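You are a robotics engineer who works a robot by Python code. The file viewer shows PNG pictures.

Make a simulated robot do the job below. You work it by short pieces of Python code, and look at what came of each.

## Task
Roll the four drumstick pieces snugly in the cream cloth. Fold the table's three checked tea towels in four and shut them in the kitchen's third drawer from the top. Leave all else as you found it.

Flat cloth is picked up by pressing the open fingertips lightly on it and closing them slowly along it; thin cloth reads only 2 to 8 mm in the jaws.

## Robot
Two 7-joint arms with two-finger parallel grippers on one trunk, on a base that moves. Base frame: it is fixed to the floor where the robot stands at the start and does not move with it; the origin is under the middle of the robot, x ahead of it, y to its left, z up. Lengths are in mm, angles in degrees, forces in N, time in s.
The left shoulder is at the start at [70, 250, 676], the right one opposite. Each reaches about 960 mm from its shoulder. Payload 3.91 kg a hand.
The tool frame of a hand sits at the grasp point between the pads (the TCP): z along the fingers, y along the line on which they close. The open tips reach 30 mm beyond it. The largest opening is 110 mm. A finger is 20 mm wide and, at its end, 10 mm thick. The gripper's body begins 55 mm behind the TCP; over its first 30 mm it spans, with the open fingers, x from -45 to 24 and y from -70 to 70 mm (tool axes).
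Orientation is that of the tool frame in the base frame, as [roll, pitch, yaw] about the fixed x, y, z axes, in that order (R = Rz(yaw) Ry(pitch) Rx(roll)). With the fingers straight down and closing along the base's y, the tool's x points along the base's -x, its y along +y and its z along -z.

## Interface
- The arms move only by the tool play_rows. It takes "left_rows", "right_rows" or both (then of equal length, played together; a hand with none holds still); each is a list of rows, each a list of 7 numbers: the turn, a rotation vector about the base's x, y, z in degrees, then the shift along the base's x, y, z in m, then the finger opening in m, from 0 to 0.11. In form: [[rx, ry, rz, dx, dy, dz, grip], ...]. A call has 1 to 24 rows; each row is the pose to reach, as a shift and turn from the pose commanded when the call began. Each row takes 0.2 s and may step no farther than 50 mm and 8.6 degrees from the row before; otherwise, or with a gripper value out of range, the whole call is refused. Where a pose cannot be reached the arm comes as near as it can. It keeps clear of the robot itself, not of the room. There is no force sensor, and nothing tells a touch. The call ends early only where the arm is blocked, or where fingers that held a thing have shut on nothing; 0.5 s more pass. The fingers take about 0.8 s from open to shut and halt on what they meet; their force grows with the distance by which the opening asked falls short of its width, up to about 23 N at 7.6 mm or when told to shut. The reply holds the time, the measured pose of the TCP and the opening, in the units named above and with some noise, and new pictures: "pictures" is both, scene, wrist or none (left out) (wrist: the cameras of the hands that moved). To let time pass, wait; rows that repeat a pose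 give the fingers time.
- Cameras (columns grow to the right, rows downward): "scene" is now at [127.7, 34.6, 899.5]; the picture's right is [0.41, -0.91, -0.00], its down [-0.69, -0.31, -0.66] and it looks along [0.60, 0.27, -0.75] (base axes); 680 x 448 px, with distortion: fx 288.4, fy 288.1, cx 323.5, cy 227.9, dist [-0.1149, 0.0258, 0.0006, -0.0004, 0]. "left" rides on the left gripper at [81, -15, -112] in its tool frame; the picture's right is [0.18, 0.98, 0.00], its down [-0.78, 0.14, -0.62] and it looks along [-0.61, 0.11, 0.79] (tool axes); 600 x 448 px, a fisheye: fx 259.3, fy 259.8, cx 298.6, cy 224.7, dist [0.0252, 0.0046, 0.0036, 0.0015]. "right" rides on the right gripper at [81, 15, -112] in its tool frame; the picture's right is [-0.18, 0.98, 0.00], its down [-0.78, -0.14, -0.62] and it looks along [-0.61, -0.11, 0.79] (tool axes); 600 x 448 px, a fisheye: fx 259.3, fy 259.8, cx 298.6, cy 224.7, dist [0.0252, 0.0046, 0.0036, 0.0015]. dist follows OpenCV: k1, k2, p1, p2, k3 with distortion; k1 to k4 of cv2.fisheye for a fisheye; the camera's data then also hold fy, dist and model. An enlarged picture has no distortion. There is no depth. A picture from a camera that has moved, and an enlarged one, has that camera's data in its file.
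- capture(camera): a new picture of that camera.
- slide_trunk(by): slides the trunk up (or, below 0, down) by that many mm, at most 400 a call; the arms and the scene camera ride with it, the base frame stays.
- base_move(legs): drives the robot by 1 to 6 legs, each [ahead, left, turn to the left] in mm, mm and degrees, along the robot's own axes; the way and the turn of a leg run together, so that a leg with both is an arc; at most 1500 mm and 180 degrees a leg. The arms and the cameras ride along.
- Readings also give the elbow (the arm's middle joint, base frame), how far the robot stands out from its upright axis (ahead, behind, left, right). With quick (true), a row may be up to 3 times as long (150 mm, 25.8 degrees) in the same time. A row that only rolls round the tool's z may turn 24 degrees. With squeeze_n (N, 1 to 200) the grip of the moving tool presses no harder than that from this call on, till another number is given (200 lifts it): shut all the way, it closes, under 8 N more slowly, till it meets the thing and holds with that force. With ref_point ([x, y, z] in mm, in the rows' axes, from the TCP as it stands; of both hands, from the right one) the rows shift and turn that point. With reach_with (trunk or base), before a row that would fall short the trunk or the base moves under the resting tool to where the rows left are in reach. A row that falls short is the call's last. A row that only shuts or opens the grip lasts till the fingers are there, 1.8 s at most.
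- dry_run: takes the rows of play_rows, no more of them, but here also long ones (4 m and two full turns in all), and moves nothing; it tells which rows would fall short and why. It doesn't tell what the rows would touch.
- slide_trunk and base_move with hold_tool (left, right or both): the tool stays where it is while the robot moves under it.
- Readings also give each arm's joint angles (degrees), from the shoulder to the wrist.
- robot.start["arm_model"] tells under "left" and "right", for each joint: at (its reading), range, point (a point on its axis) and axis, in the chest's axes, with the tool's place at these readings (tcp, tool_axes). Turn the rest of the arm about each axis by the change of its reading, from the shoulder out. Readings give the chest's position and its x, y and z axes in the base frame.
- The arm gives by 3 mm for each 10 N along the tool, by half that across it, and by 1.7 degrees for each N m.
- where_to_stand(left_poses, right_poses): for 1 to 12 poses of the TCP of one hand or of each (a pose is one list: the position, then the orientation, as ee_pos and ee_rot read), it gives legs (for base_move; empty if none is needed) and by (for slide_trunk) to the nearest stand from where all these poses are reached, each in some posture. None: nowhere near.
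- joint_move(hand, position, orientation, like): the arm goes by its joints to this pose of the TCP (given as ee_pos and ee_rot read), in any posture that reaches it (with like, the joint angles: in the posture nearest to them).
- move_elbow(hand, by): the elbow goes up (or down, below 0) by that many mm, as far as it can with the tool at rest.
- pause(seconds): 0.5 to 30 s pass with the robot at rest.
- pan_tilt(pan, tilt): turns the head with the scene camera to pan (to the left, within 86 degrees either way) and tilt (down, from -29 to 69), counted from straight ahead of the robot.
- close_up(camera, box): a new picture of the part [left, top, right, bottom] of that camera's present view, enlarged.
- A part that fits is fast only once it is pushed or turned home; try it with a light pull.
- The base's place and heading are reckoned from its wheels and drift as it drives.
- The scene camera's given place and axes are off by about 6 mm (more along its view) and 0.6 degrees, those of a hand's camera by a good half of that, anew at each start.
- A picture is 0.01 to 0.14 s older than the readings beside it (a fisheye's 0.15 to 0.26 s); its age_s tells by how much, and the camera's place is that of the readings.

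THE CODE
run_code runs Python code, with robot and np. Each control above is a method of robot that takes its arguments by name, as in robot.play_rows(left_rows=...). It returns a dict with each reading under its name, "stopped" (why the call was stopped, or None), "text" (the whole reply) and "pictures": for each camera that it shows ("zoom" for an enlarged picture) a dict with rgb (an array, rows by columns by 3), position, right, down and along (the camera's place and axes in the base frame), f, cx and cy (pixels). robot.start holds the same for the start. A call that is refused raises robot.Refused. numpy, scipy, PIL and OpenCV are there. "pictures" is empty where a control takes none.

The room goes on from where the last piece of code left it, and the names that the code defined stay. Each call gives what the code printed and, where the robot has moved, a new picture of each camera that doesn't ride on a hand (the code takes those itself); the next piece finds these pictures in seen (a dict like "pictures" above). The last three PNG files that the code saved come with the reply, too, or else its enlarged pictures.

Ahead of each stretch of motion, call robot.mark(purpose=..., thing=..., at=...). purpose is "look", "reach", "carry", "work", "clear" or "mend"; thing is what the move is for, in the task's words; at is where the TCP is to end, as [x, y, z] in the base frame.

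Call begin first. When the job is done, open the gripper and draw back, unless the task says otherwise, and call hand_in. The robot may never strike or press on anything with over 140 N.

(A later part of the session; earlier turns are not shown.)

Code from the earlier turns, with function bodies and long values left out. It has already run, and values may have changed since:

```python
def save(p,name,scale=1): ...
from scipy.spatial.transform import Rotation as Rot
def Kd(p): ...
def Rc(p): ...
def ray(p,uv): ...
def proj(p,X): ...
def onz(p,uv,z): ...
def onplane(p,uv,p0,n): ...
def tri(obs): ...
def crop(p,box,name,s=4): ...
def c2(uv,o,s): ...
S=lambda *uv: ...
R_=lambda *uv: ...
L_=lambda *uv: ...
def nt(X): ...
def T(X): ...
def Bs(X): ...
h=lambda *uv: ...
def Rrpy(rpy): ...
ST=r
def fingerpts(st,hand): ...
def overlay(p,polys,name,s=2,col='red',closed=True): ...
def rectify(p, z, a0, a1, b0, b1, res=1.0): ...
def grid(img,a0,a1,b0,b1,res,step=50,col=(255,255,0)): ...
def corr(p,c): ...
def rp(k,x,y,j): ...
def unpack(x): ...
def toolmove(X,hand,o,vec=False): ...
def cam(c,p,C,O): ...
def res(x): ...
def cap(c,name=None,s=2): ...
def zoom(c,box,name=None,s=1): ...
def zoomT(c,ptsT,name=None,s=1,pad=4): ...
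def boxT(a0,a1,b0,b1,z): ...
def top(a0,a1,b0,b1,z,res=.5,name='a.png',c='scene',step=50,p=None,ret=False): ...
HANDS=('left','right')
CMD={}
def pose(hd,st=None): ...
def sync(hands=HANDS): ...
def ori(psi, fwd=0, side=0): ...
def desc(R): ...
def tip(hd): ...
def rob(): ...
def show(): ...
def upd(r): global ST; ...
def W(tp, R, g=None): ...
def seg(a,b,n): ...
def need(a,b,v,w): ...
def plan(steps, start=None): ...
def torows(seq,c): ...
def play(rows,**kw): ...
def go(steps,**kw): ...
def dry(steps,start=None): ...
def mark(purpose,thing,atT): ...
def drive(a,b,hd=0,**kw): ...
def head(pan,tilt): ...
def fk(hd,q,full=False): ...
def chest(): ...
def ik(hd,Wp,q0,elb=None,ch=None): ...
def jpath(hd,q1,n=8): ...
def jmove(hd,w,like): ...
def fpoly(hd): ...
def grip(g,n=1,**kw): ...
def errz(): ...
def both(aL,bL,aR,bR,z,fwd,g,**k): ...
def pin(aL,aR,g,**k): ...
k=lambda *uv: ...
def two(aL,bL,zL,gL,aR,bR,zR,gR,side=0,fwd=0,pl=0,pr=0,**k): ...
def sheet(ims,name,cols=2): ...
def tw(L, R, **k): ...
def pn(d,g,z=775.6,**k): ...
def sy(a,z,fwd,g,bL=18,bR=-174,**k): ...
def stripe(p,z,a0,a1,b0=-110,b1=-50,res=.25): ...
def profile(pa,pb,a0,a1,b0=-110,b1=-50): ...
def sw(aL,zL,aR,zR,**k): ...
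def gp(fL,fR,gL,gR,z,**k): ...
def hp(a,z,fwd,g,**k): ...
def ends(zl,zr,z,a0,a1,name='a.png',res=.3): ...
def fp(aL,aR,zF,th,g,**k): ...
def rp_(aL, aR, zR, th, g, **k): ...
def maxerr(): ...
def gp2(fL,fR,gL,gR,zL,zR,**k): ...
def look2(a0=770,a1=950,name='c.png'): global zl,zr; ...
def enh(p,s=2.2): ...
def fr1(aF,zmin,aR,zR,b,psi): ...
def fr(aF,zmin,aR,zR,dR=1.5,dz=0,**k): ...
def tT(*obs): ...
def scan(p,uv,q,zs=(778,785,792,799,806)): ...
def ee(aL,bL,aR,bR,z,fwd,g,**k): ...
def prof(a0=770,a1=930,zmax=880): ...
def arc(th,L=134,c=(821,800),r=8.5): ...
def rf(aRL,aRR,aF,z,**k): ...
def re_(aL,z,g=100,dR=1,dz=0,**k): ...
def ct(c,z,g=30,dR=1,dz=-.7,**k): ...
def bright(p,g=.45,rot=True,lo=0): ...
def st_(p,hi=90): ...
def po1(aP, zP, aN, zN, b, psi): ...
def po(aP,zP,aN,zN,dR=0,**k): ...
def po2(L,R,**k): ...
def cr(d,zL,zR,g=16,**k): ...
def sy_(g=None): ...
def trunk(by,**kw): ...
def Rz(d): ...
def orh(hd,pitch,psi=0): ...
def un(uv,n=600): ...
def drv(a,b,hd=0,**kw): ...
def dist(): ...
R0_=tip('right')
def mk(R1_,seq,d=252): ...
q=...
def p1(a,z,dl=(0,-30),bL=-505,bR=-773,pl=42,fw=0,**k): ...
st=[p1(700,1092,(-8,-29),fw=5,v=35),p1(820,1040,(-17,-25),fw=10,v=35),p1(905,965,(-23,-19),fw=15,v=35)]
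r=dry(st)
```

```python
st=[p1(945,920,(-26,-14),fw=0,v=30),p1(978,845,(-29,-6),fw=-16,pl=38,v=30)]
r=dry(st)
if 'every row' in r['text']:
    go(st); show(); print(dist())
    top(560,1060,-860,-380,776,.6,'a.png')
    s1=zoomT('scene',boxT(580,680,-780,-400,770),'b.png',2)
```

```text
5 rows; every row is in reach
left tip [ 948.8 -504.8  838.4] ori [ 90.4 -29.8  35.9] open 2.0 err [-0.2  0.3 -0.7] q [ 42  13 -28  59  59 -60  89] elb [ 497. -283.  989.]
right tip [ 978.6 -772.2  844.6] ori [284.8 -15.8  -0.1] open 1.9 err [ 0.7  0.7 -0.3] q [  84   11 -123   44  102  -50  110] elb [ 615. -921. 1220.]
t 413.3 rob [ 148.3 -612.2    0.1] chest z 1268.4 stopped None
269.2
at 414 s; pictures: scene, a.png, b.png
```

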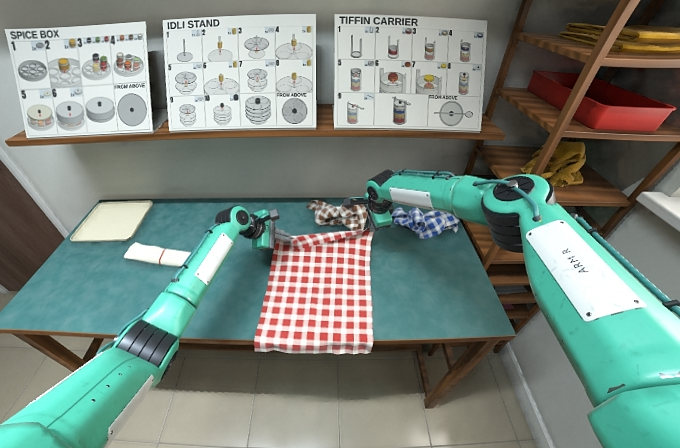

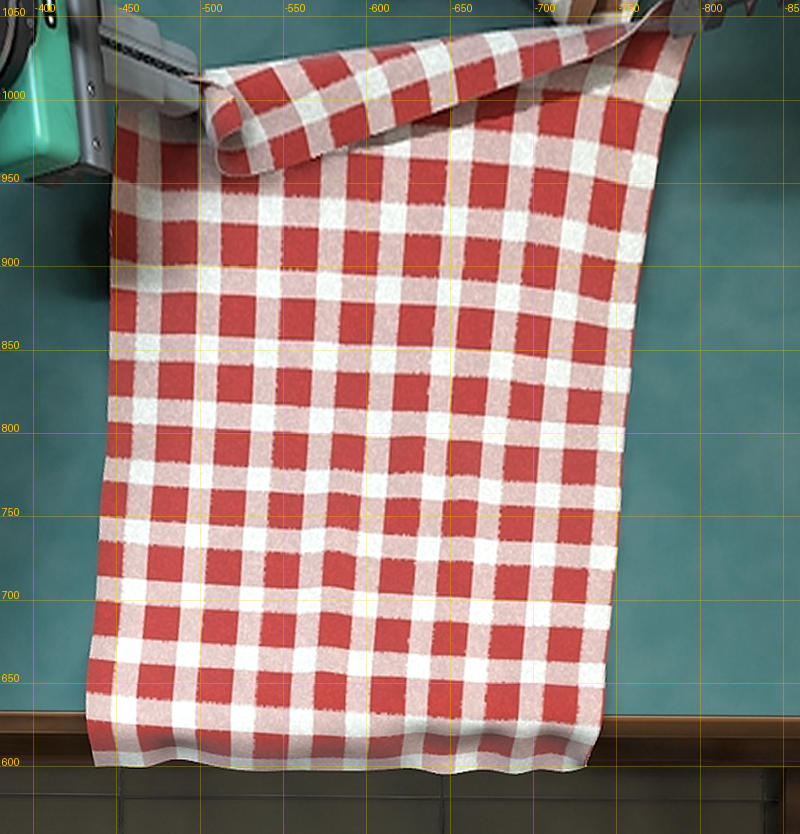

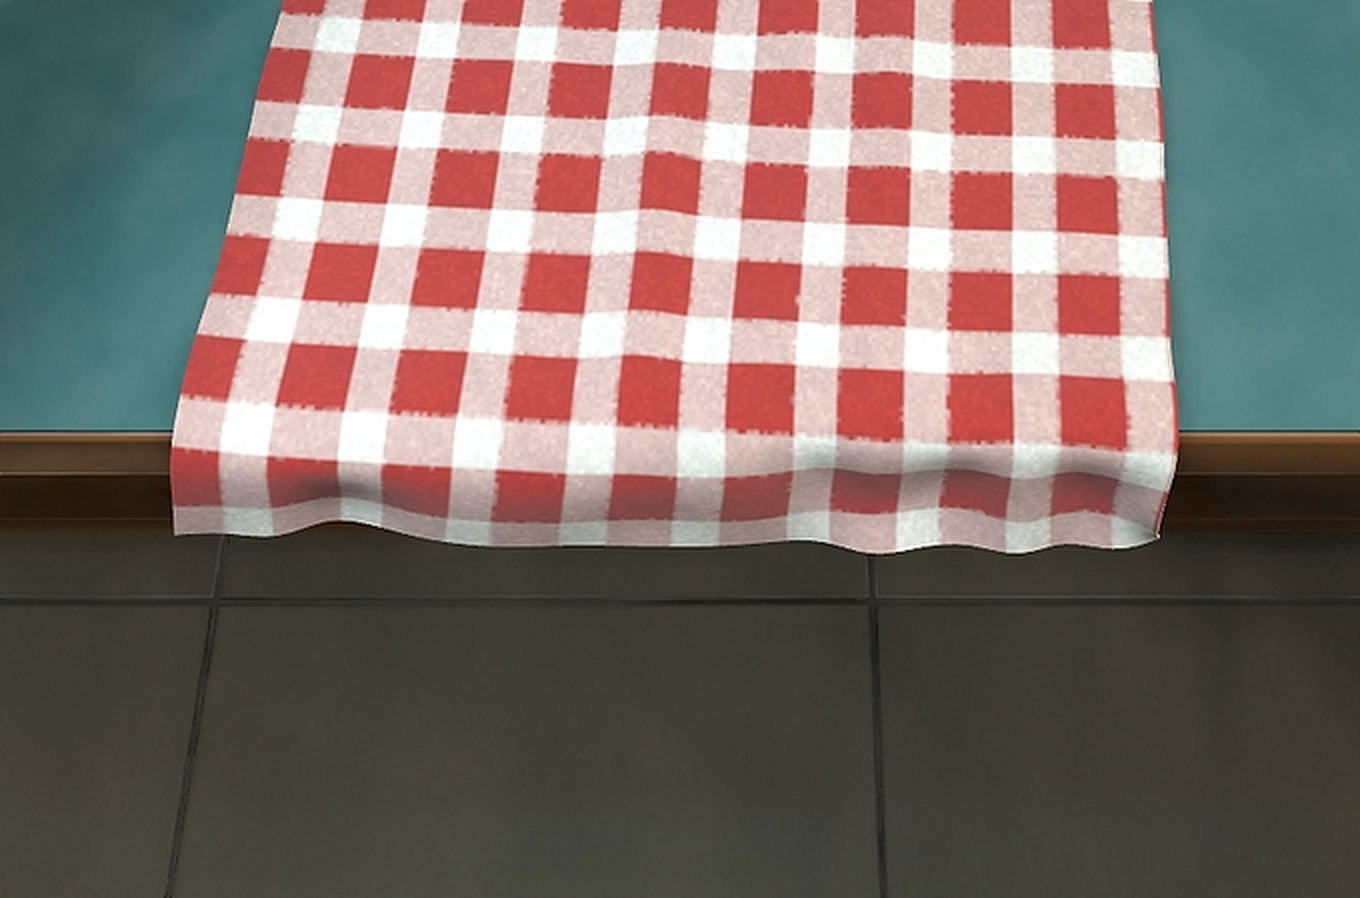

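```python
drv(172,-612,0); show()
top(560,760,-800,-400,776,.4,'a.png')
s1=zoomT('scene',boxT(580,680,-780,-400,770),'b.png',2)
```

```text
left tip [ 972.  -506.7  838.1] ori [ 90.2 -29.6  36. ] open 2.0 err [0. 0. 0.] q [ 42  13 -28  59  59 -60  89] elb [ 521. -285.  989.]
right tip [1001.1 -773.9  844.3] ori [284.7 -15.8  -0.1] open 1.9 err [0. 0. 0.] q [  84   11 -123   44  102  -50  111] elb [ 637. -922. 1220.]
t 415.7 rob [ 172.2 -611.7   -0.1] chest z 1268.4 stopped None
at 416 s; pictures: scene, a.png, b.png
```

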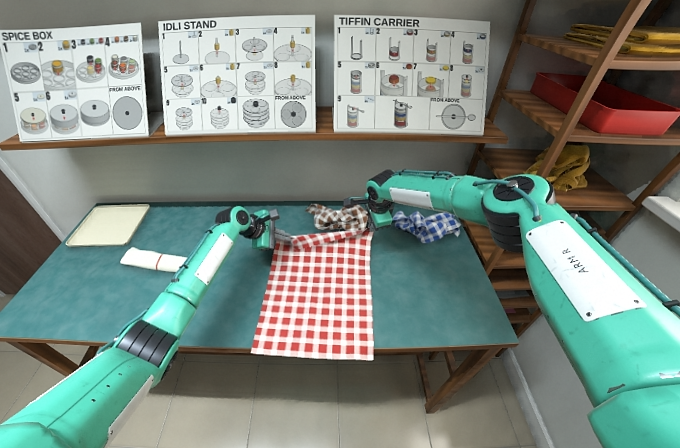

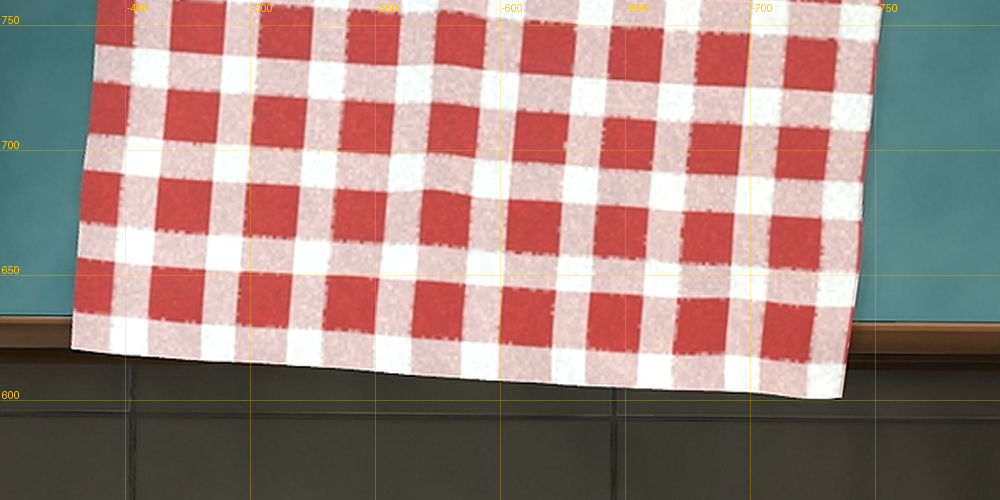

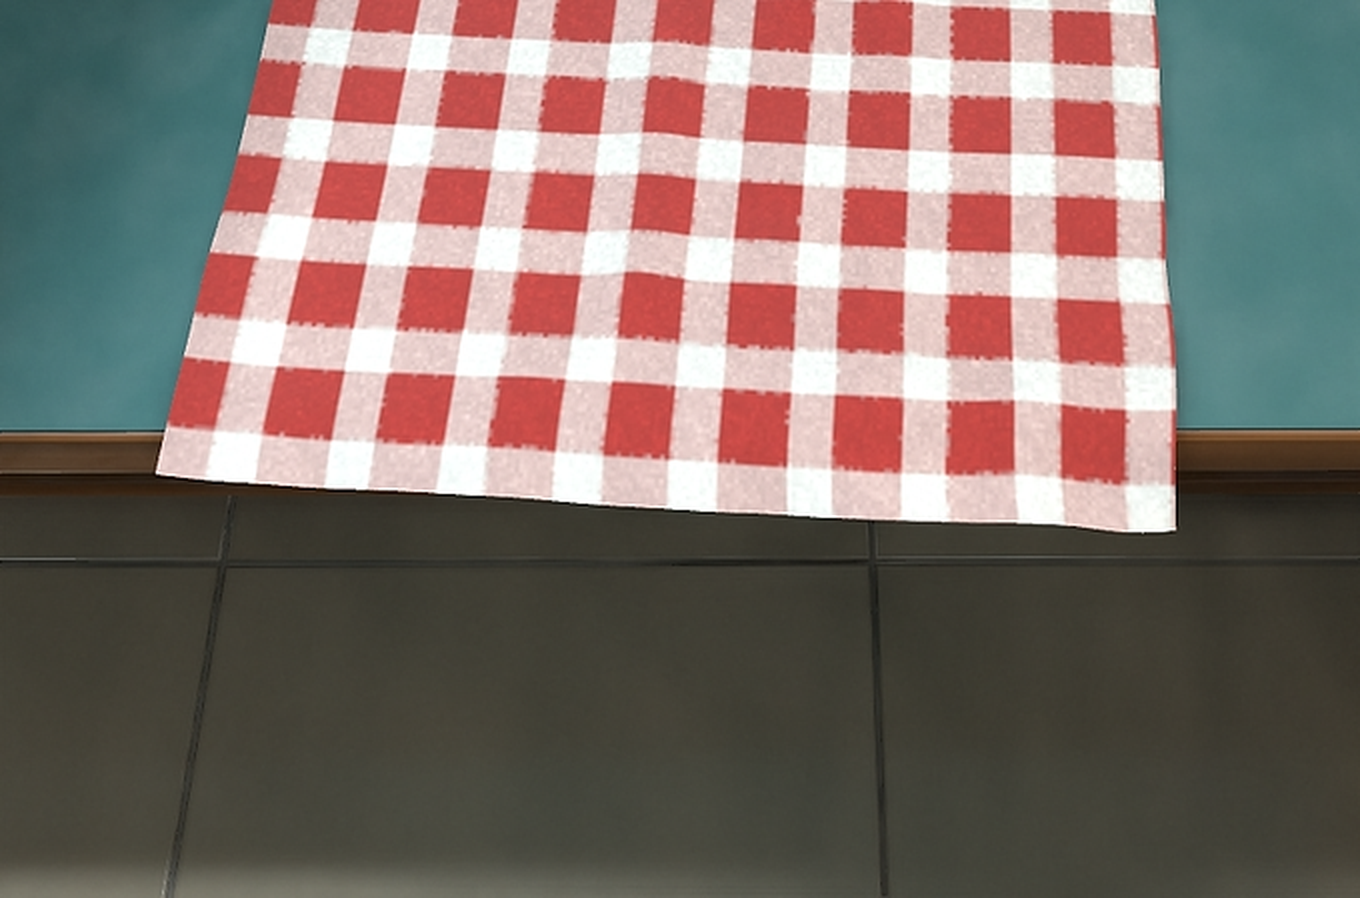

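```python
mark('clear','red tea towel',(960,-640,900))
def mv(hd,d,g=None,R=None):
    p,R_,g_=CMD[hd]; tp=p+30*R_[:,2]
    return W(tp+np.array(d,float),R_ if R is None else R,g_ if g is None else g)
go([dict(left=mv('left',(4,3,-28)),right=mv('right',(4,3,-34)),v=20)])
go([dict(left=mv('left',(0,0,0),30),right=mv('right',(0,0,0),30),n=3),dict(left=mv('left',(-12,30,40),30),right=mv('right',(-8,-12,50),30))])
mark('reach','red tea towel',(590,-583,785))
st=[dict(left=W((800,-430,930),orh(0,25,0),40),right=W((800,-760,930),orh(0,25,10),40)),
    dict(left=W((640,-435,860),orh(0,58,-70),40),right=W((630,-735,860),orh(0,58,70),40)),
    dict(left=W((580,-441,790),orh(0,78,-90),40),right=W((570,-725,790),orh(0,78,90),40))]
r=dry(st)
p=cap('scene','a.png',1)
```

```text
26 rows; left hand would fall short: row 22, 23, 24 (row 22: the arm would meet the robot's body; short by 3.0 mm and 45.0 degrees; another posture of the arm reaches the last pose; with reach_with the robot looks for a place from which the rows are in reach)
at 420 s; pictures: scene, a.png
```

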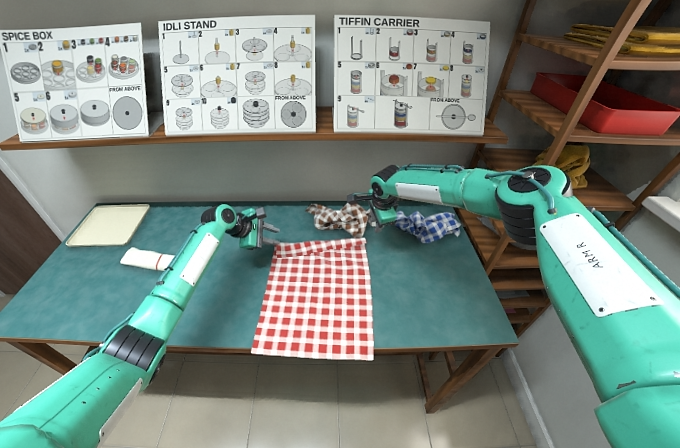

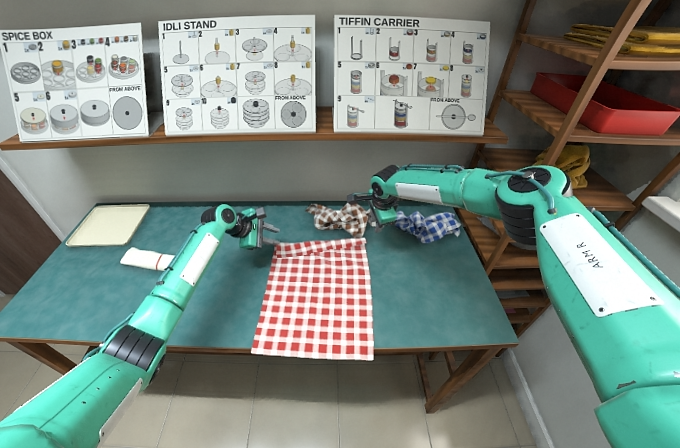

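```python
go(st[:1]); 
r=upd(robot.move_elbow(hand='left',by=230)); show()
r=dry(st[1:])
for hd in HANDS:
    q=ST[hd+'_joint angles']
    for w in plan(st[1:])[hd][::3]:
        q,e,el=ik(hd,w,q); print(hd,q.round(),round(e,1),el.round())
```

```text
left tip [ 800.2 -430.4  930.6] ori [  0.3 -25.2   0.2] open 39.0 err [ 0.1 -0.3  0.5] q [  93   41 -115  109   57  -60   82] elb [ 562. -119. 1277.]
right tip [ 798.7 -760.3  931.7] ori [  9.9 -25.   -0.2] open 38.8 err [-1.3 -0.4  1.7] q [  99   32 -123  108   60  -57   78] elb [  587. -1064.  1314.]
t 425.0 rob [ 172.1 -611.7   -0.1] chest z 1267.7 stopped None
14 rows; every row is in reach
left [  93.   40. -118.  112.   51.  -62.   81.] 0.0 [ 568. -122. 1275.]
left [  91.   38. -126.  122.   30.  -71.   80.] 0.0 [ 576. -134. 1264.]
left [  88.   33. -136.  128.   11.  -82.   76.] 0.0 [ 591. -159. 1245.]
left [  83.   29. -146.  130.   -7.  -94.   67.] 0.0 [ 601. -184. 1206.]
left [  63.   25. -146.  119.  -28. -111.   52.] 0.0 [ 570. -206. 1089.]
right [  99.   31. -125.  111.   53.  -59.   80.] 0.0 [  596. -1057.  1309.]
right [  97.   26. -131.  120.   34.  -70.   83.] 0.0 [  610. -1031.  1296.]
right [  93.   19. -140.  126.   19.  -84.   83.] 0.0 [ 629. -984. 1270.]
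right [  84.   14. -146.  128.    4.  -99.   74.] 0.0 [ 633. -952. 1209.]
right [  59.   18. -140.  117.  -25. -114.   46.] 0.0 [ 568. -980. 1058.]
at 425 s; pictures: scene
```

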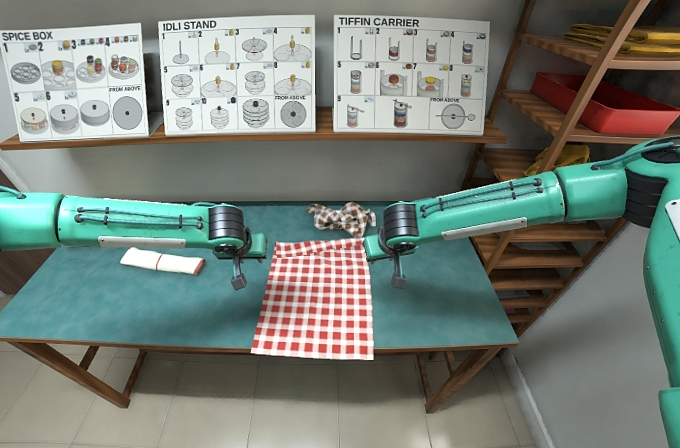

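```python
go(st[1:]); show()
zl=zoomT('left',np.r_[boxT(590,660,-480,-400,750),boxT(590,660,-480,-400,800)]); zr=zoomT('right',np.r_[boxT(580,660,-770,-690,750),boxT(580,660,-770,-690,800)])
sheet([zl,zr],'a.png')
s1=zoomT('scene',boxT(570,680,-780,-400,775),'b.png',2)
```

```text
left tip [ 579.3 -440.7  790.3] ori [270.  -78.   -0.1] open 39.0 err [-0.7  0.2  0.3] q [  41   38 -122  114  -52 -100   30] elb [ 451. -130. 1017.]
right tip [ 569.4 -725.4  790.8] ori [ 89.9 -77.9  -0.3] open 38.8 err [-0.6 -0.5  0.9] q [  46   25 -130  112  -43 -109   31] elb [  500. -1023.  1005.]
t 429.0 rob [ 172.1 -611.7   -0.1] chest z 1267.8 stopped None
at 429 s; pictures: scene, a.png, b.png
```

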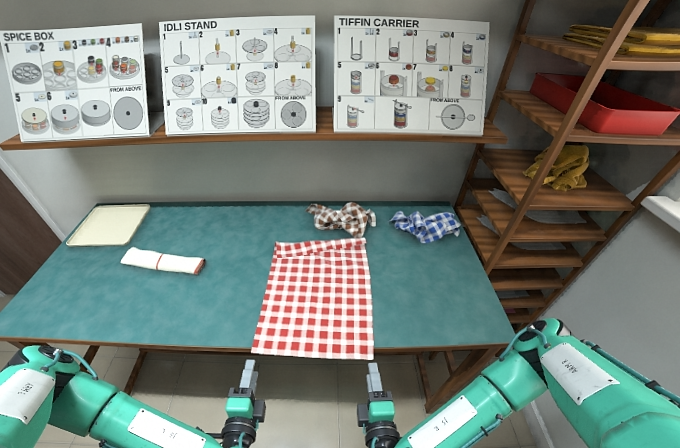

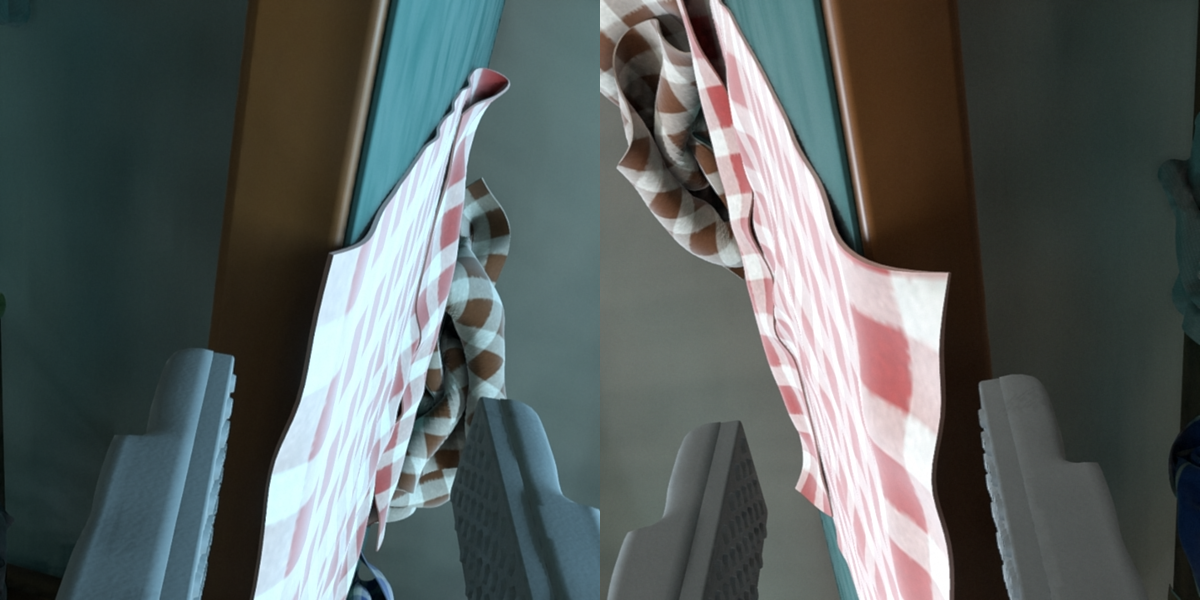

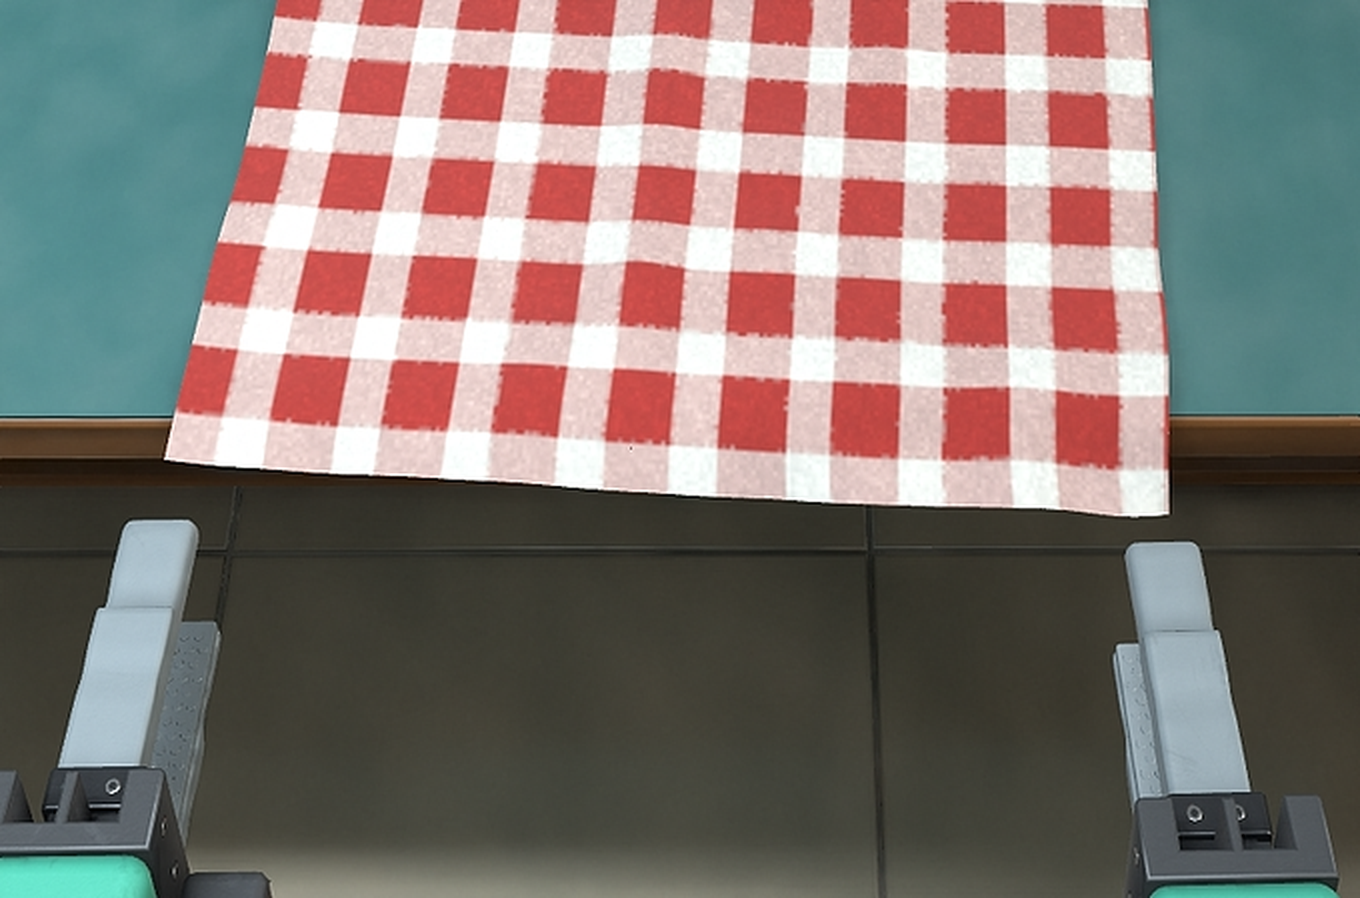

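```python
print('L corner',tT((s1,[165/2,459/2]),(zl,[331,253])))
print('R corner',tT((s1,[1170/2,514/2]),(zr,[948-600,273])))
print('edge at L',tT((s1,[174/2,418/2]),(zl,[346,245])))
print('edge at R',tT((s1,[1171/2,417/2]),(zr,[864-600,256])))
print('edge',T(onz(s1,[[20/2,418/2],[1340/2,416/2]],776)).round(1))
# lower border of the edge face
for zz_ in (742,746,750): print(zz_,T(onz(s1,[[20/2,458/2],[1340/2,456/2]],zz_)).round(1)[:,0], proj(zl,Bs([[632,-440,zz_]])).round(), proj(zr,Bs([[630,-735,zz_]])).round())
```

```text
L corner (array([ 620.2, -428.3,  777.5]), [1.0, 1.0])
R corner (array([ 604.9, -738.6,  765.3]), [0.7, 0.7])
edge at L (array([ 632.1, -429.7,  778.8]), [0.4, 0.4])
edge at R (array([ 628.5, -739.1,  778. ]), [2.5, 2.5])
edge [[ 633.5 -381.2  776. ]
 [ 630.4 -794.8  776. ]]
742 [635.6 632.3] [[167. 251.]] [[420. 221.]]
746 [633.9 630.7] [[185. 256.]] [[403. 226.]]
750 [632.1 629. ] [[203. 261.]] [[385. 230.]]
at 429 s; pictures: none, as the robot has not moved
```

```python
mark('reach','red tea towel',(624,-727,772))
oR=orh(-3,78,90); oL=orh(-3,78,-90)
go([dict(right=W((592,-727,776),oR,40),left=W((585,-448,779),oL,40)),dict(right=W((624,-727,772),oR,38),v=15)])
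grip(dict(right=0)); print(ST['right_opening'])
go([dict(right=W((607,-737,776),oR,0),v=10)]); show()
zl=zoomT('left',np.r_[boxT(590,660,-490,-410,750),boxT(590,660,-490,-410,800)]); zr=zoomT('right',np.r_[boxT(580,660,-780,-700,750),boxT(580,660,-780,-700,800)])
sheet([zl,zr],'a.png')
s1=zoomT('scene',boxT(570,680,-780,-400,775),'b.png',2)
```

```text
3.6
left tip [ 584.7 -448.2  779.4] ori [269.5 -78.    2.8] open 39.0 err [-0.3 -0.2  0.4] q [  39   39 -120  112  -54  -94   29] elb [ 441. -125. 1012.]
right tip [ 606.7 -737.7  776.3] ori [ 89.3 -77.8   2.9] open 2.0 err [-0.3 -0.7  0.4] q [  38   31 -115  108  -48  -99   26] elb [  454. -1053.   986.]
t 431.8 rob [ 172.1 -611.7   -0.1] chest z 1268.5 stopped None
at 432 s; pictures: scene, a.png, b.png
```

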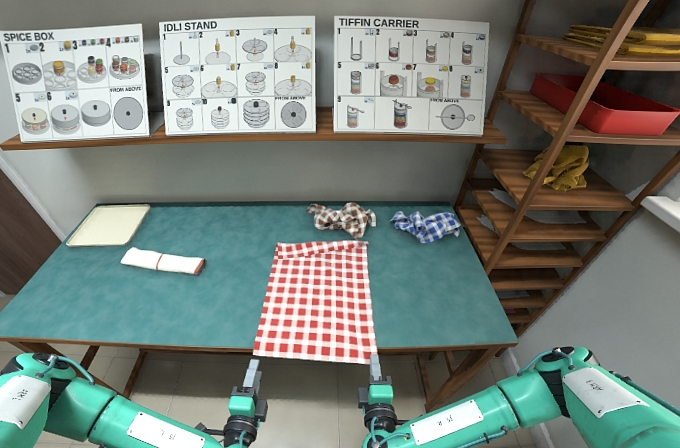

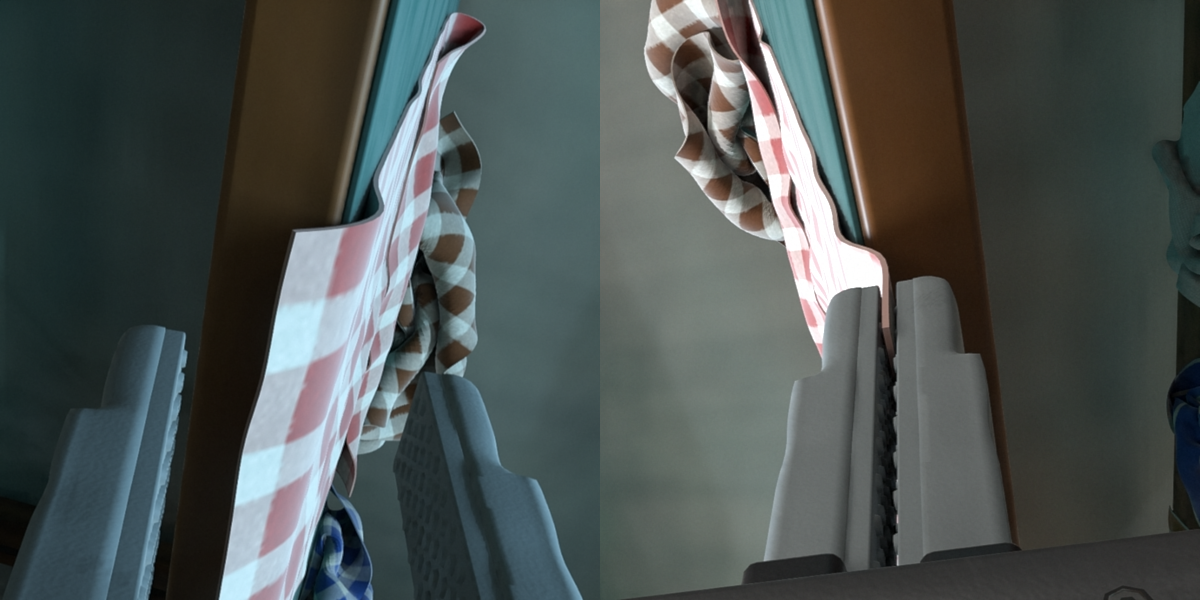

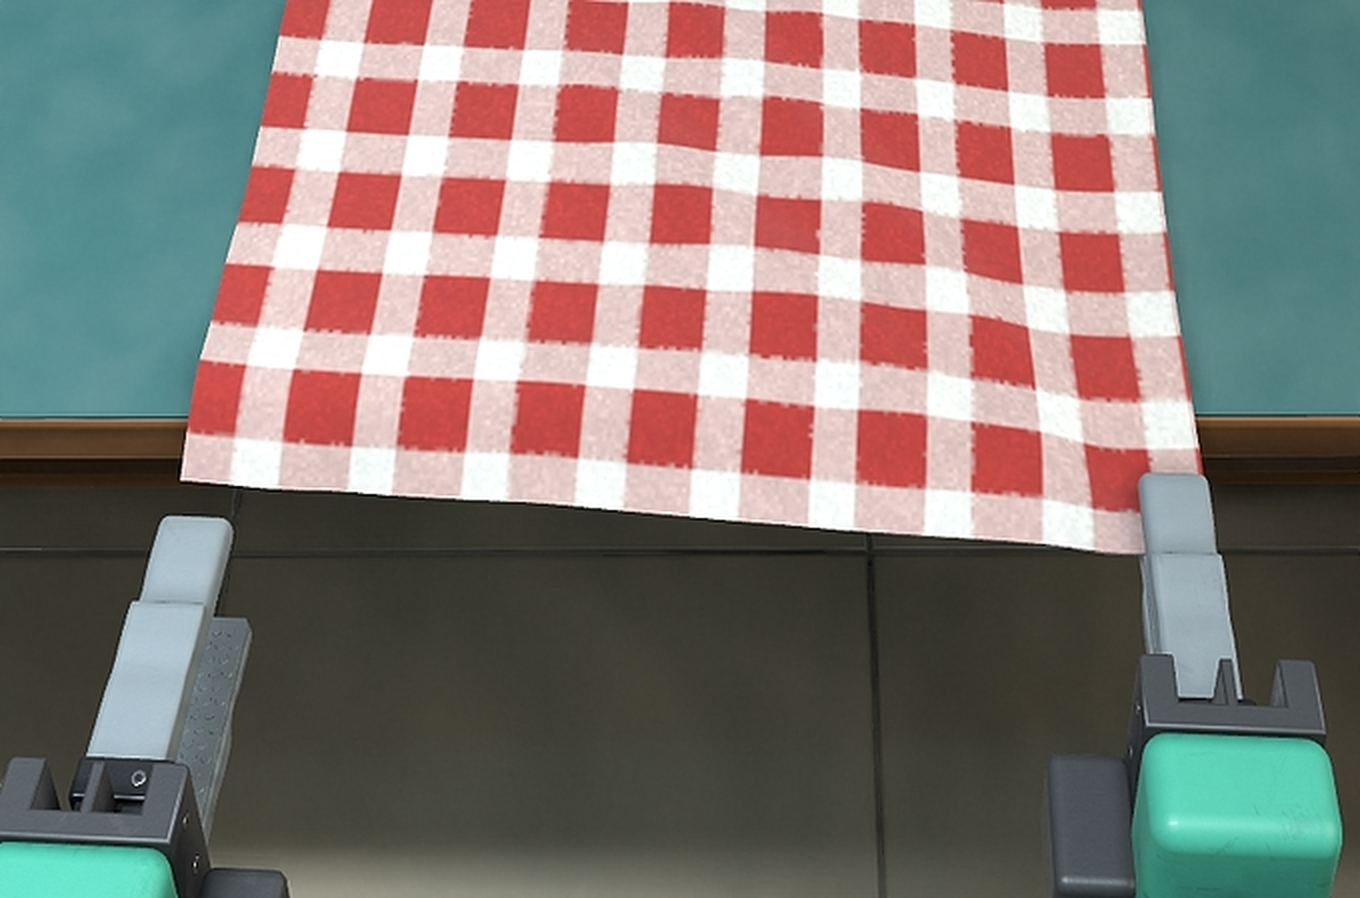

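```python
c,e=tT((s1,[181/2,480/2]),(zl,[294,230])); print(c,e)
mark('reach','red tea towel',(628.5,c[1]-12,774))
go([dict(left=W((600,c[1]-11,776),oL,38)),dict(left=W((628.5,c[1]-12,774),oL,36),v=15)])
grip(dict(left=0)); show(); print(dist())
zl=zoomT('left',np.r_[boxT(590,660,-490,-410,750),boxT(590,660,-490,-410,800)])
s1=zoomT('scene',boxT(570,680,-780,-400,775)); sheet([zl,s1],'a.png')
```

```text
[ 617.  -432.6  770.4] [1.0, 1.0]
left tip [ 629.3 -444.4  777.1] ori [269.5 -78.4   2.8] open 1.9 err [0.8 0.1 2.9] q [  41   39 -117  109  -52  -89   30] elb [ 451. -124. 1022.]
right tip [ 606.5 -737.5  776.1] ori [ 89.3 -77.9   2.9] open 2.0 err [-0.4 -0.5  0.2] q [  38   31 -115  107  -48  -99   26] elb [  454. -1053.   986.]
t 433.6 rob [ 172.1 -611.7   -0.1] chest z 1268.8 stopped None
293.9
at 434 s; pictures: scene, a.png
```

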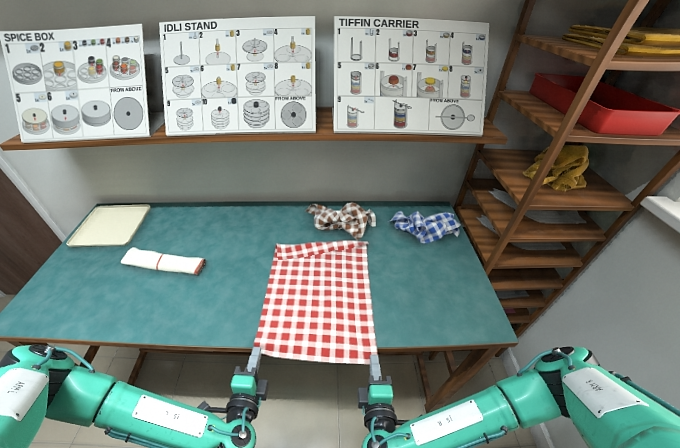

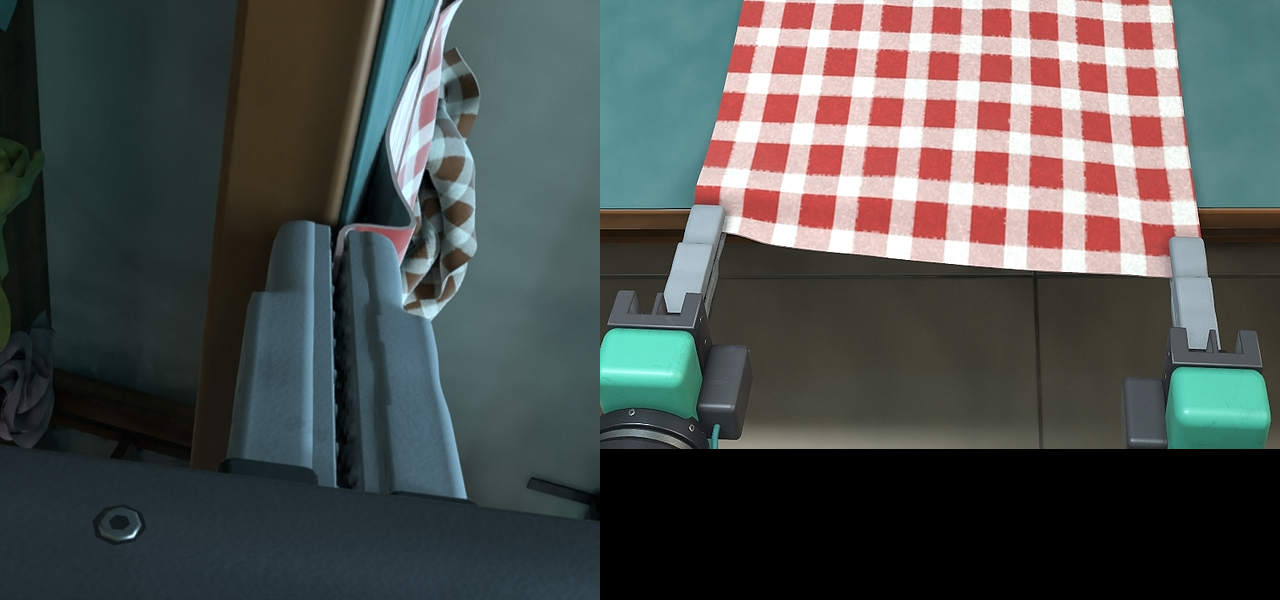

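```python
def form(c,z,yaw,pitch=0,lean=0,sp=288,dz=0,**k):
    # two hands holding an edge; yaw 0: edge along b; +90: right hand far. lean: wrist leans to the formation's +a side
    Z=Rz(yaw); u=Z@np.array([0,1.,0]); c=np.array([c[0],c[1],z],float)
    return dict(left=W(c+u*sp/2+[0,0,dz/2],Z@ori(-90,lean-pitch,0),0),right=W(c-u*sp/2-[0,0,dz/2],Z@ori(90,lean-pitch,0),0),**k)
mark('work','red tea towel',(755,-590,1250))
st=[form((616,-591),800,-4,76,sp=291,v=25),form((680,-591),950,-2,48),form((750,-600),1170,0,12,dz=8)]
r=dry(st)
if 'every row' in r['text']:
    go(st); trunk(90); show(); print(dist())
    s1=zoomT('scene',np.r_[boxT(730,780,-780,-420,780),boxT(730,780,-780,-420,1300)],'a.png',2)
```

```text
13 rows; every row is in reach
left tip [ 750.6 -456.3 1263.4] ori [269.8 -11.6   0.1] open 1.9 err [0. 0. 0.] q [ 96  40 -79 109  88 -98 -22] elb [ 563. -122. 1397.]
right tip [ 750.4 -744.6 1255.5] ori [ 89.9 -12.1  -0.2] open 2.0 err [0. 0. 0.] q [  91   36  -74  108   84 -102  -19] elb [  579. -1082.  1373.]
t 438.5 rob [ 172.1 -611.7   -0.1] chest z 1360.4 stopped None
288.4
at 439 s; pictures: scene, a.png
```

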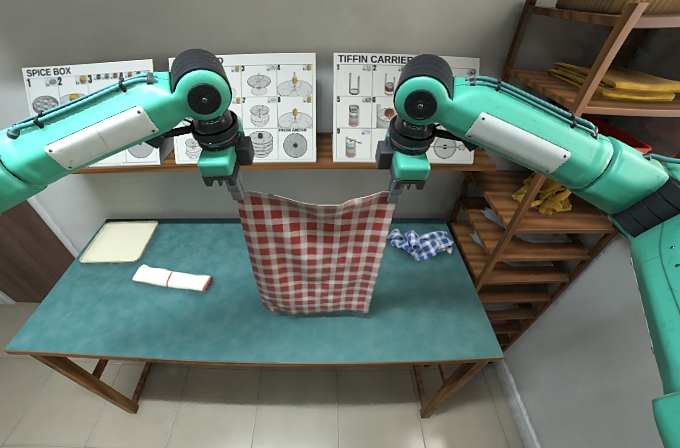

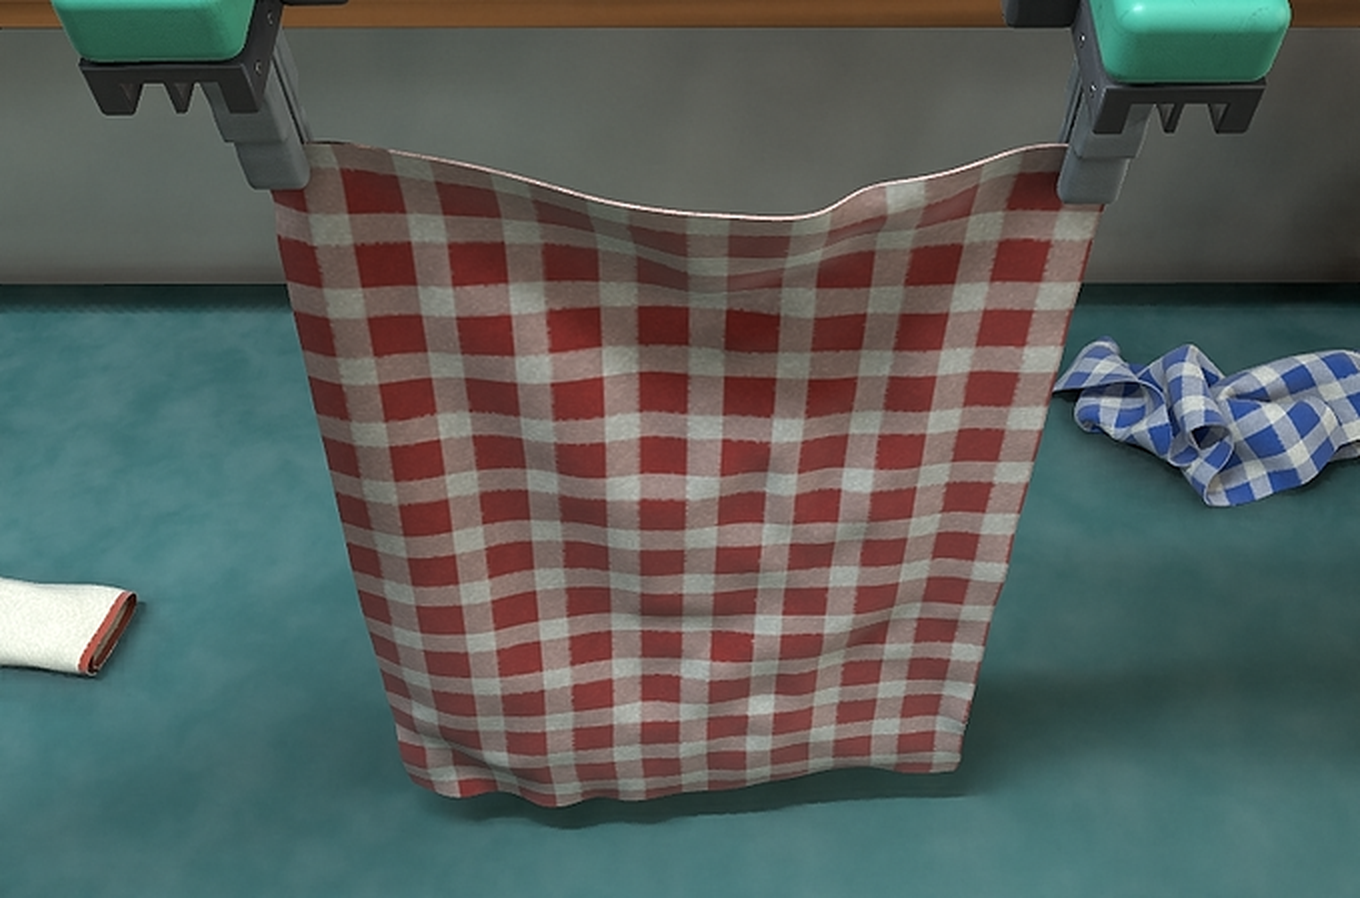

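```python
AC=759
turn=[form((755,-660),1262,30,0,sp=291,dz=6),form((758,-740),1250,62,0,sp=291,dz=4),form((AC,-815),1228,90,0,sp=292,dz=4)]
lay=[form((AC,-755),1192,90,0,0,sp=292,dz=4,v=30),form((AC,-640),1095,90,0,0,sp=292,dz=4,v=30),form((AC,-530),1005,90,0,-5,sp=292,dz=4,v=30)]
back=[form((AC,-620),965,90,0,-12,sp=292,v=30),form((AC,-710),890,90,0,-25,sp=292,v=30),form((AC,-765),800,90,0,-35,sp=292,v=30)]
r=dry(turn+lay); r=dry(turn+lay+back)
```

```text
27 rows; every row is in reach
40 rows; left hand would fall short: row 24 (row 24: the arm would meet the robot's body; short by 45.0 mm and 5.0 degrees; the last pose is in reach with the trunk moved by -150.0 mm; with reach_with the robot looks for a place from which the rows are in reach)
right hand would fall short: row 24 (row 24: joint 7 at its end (1 is at the shoulder); short by 39.0 mm and 4.0 degrees; another posture of the arm reaches the last pose; with reach_with the robot looks for a place from which the rows are in reach)
at 442 s; pictures: scene
```

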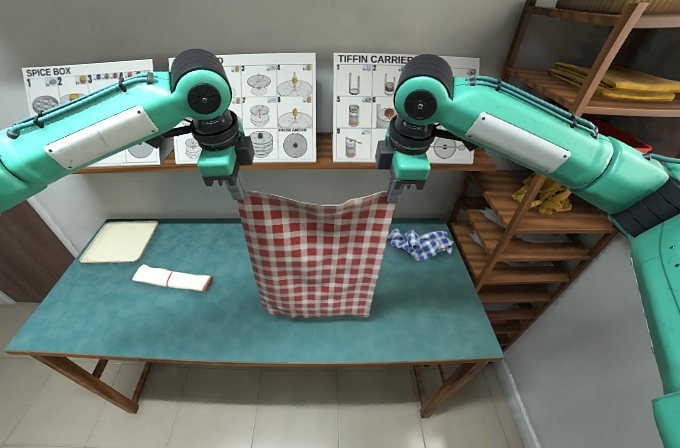

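```python
import inspect
show()
print(AC)
for n in ['turn','lay','back']:
    print(n, globals()[n])
p=cap('scene','s.png',2)
```

```text
left tip [ 750.6 -456.3 1263.4] ori [269.8 -11.6   0.1] open 1.9 err [0. 0. 0.] q [ 96  40 -79 109  88 -98 -22] elb [ 563. -122. 1397.]
right tip [ 750.4 -744.6 1255.5] ori [ 89.9 -12.1  -0.2] open 2.0 err [0. 0. 0.] q [  91   36  -74  108   84 -102  -19] elb [  579. -1082.  1373.]
t 438.5 rob [ 172.1 -611.7   -0.1] chest z 1360.4 stopped None
759
turn [{'left': (array([ 682.2, -534. , 1295. ]), array([[-0.5,  0.9,  0. ],
       [ 0.9,  0.5,  0. ],
       [ 0. ,  0. , -1. ]]), 0), 'right': (array([ 827.8, -786. , 1289. ]), array([[ 0.5, -0.9,  0. ],
       [-0.9, -0.5,  0. ],
       [ 0. ,  0. , -1. ]]), 0)}, {'left': (array([ 629.5, -671.7, 1282. ]), array([[-0.9,  0.5,  0. ],
       [ 0.5,  0.9,  0. ],
       [ 0. ,  0. , -1. ]]), 0), 'right': (array([ 886.5, -808.3, 1278. ]), array([[ 0.9, -0.5,  0. ],
       [-0.5, -0.9,  0. ],
       [ 0. ,  0. , -1. ]]), 0)}, {'left': (array([ 613., -815., 1260.]), array([[-1.,  0.,  0.],
       [ 0.,  1.,  0.],
       [ 0.,  0., -1.]]), 0), 'right': (array([ 905., -815., 1256.]), array([[ 1., -0.,  0.],
       [-0., -1.,  0.],
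       [ 0.,  0., -1.]]), 0)}]
lay [{'left': (array([ 613., -755., 1224.]), array([[-1.,  0.,  0.],
       [ 0.,  1.,  0.],
       [ 0.,  0., -1.]]), 0), 'right': (array([ 905., -755., 1220.]), array([[ 1., -0.,  0.],
       [-0., -1.,  0.],
       [ 0.,  0., -1.]]), 0), 'v': 30}, {'left': (array([ 613., -640., 1127.]), array([[-1.,  0.,  0.],
       [ 0.,  1.,  0.],
       [ 0.,  0., -1.]]), 0), 'right': (array([ 905., -640., 1123.]), array([[ 1., -0.,  0.],
       [-0., -1.,  0.],
       [ 0.,  0., -1.]]), 0), 'v': 30}, {'left': (array([ 613. , -532.6, 1036.9]), array([[-1. , -0. ,  0. ],
       [ 0. ,  1. ,  0.1],
       [-0. ,  0.1, -1. ]]), 0), 'right': (array([ 905. , -532.6, 1032.9]), array([[ 1. , -0. ,  0. ],
       [-0. , -1. ,  0.1],
       [-0. , -0.1, -1. ]]), 0), 'v': 30}]
back [{'left': (array([ 613. , -626.2,  994.3]), array([[-1. , -0. ,  0. ],
       [ 0. ,  1. ,  0.2],
       [-0. ,  0.2, -1. ]]), 0), 'right': (array([ 905. , -626.2,  994.3]), array([[ 1. , -0. ,  0. ],
       [-0. , -1. ,  0.2],
       [-0. , -0.2, -1. ]]), 0), 'v': 30}, {'left': (array([ 613. , -722.7,  917.2]), array([[-1. , -0. ,  0. ],
       [ 0. ,  0.9,  0.4],
       [-0. ,  0.4, -0.9]]), 0), 'right': (array([ 905. , -722.7,  917.2]), array([[ 1. , -0. ,  0. ],
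       [-0. , -0.9,  0.4],
       [-0. , -0.4, -0.9]]), 0), 'v': 30}, {'left': (array([ 613. , -782.2,  824.6]), array([[-1. , -0. ,  0. ],
       [ 0. ,  0.8,  0.6],
       [-0. ,  0.6, -0.8]]), 0), 'right': (array([ 905. , -782.2,  824.6]), array([[ 1. , -0. ,  0. ],
       [-0. , -0.8,  0.6],
       [-0. , -0.6, -0.8]]), 0), 'v': 30}]
at 442 s; pictures: s.png
```

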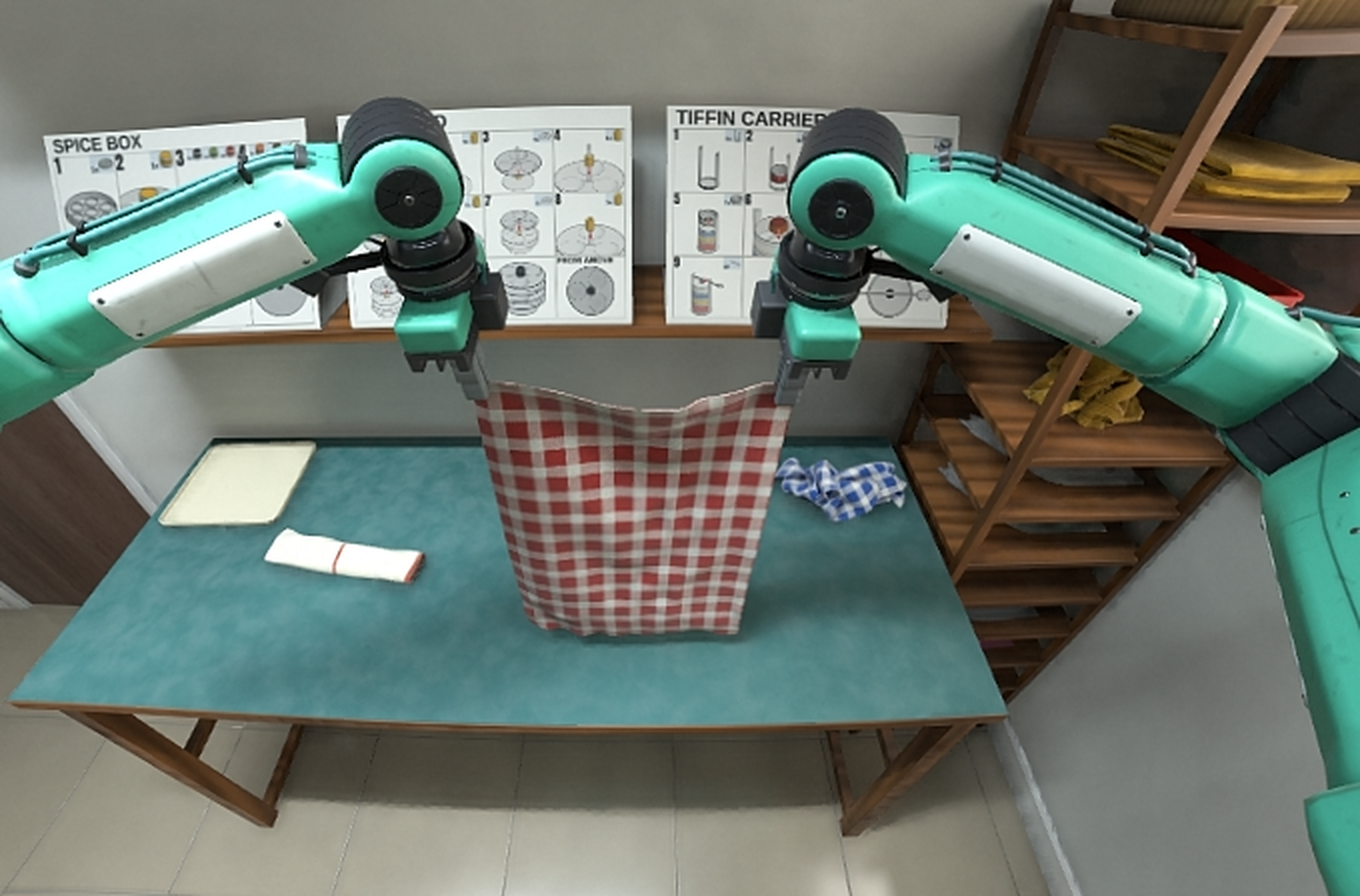

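```python
mark('carry','red checked tea towel',(613,-815,1260))
r=dry(turn)
if 'every row' in r['text']:
    go(turn); show()
p=cap('scene','s.png',2)
pl=cap('left','l.png',1.5); pr=cap('right','r.png',1.5)
```

```text
13 rows; every row is in reach
left tip [ 612.1 -816.  1230.7] ori [ 0.   0.4 -0.2] open 1.9 err [-0.7 -1.1  0.7] q [103  -9 -88  87 103 -90  96] elb [ 628. -445. 1446.]
right tip [ 904.1 -815.9 1227.5] ori [180.   0.  -0.] open 2.0 err [-0.9 -0.9  1.5] q [  93   27  -80   68   88 -101 -140] elb [  606. -1032.  1379.]
t 445.6 rob [ 172.1 -611.7   -0.1] chest z 1358.8 stopped None
at 447 s; pictures: scene, s.png, l.png, r.png
```

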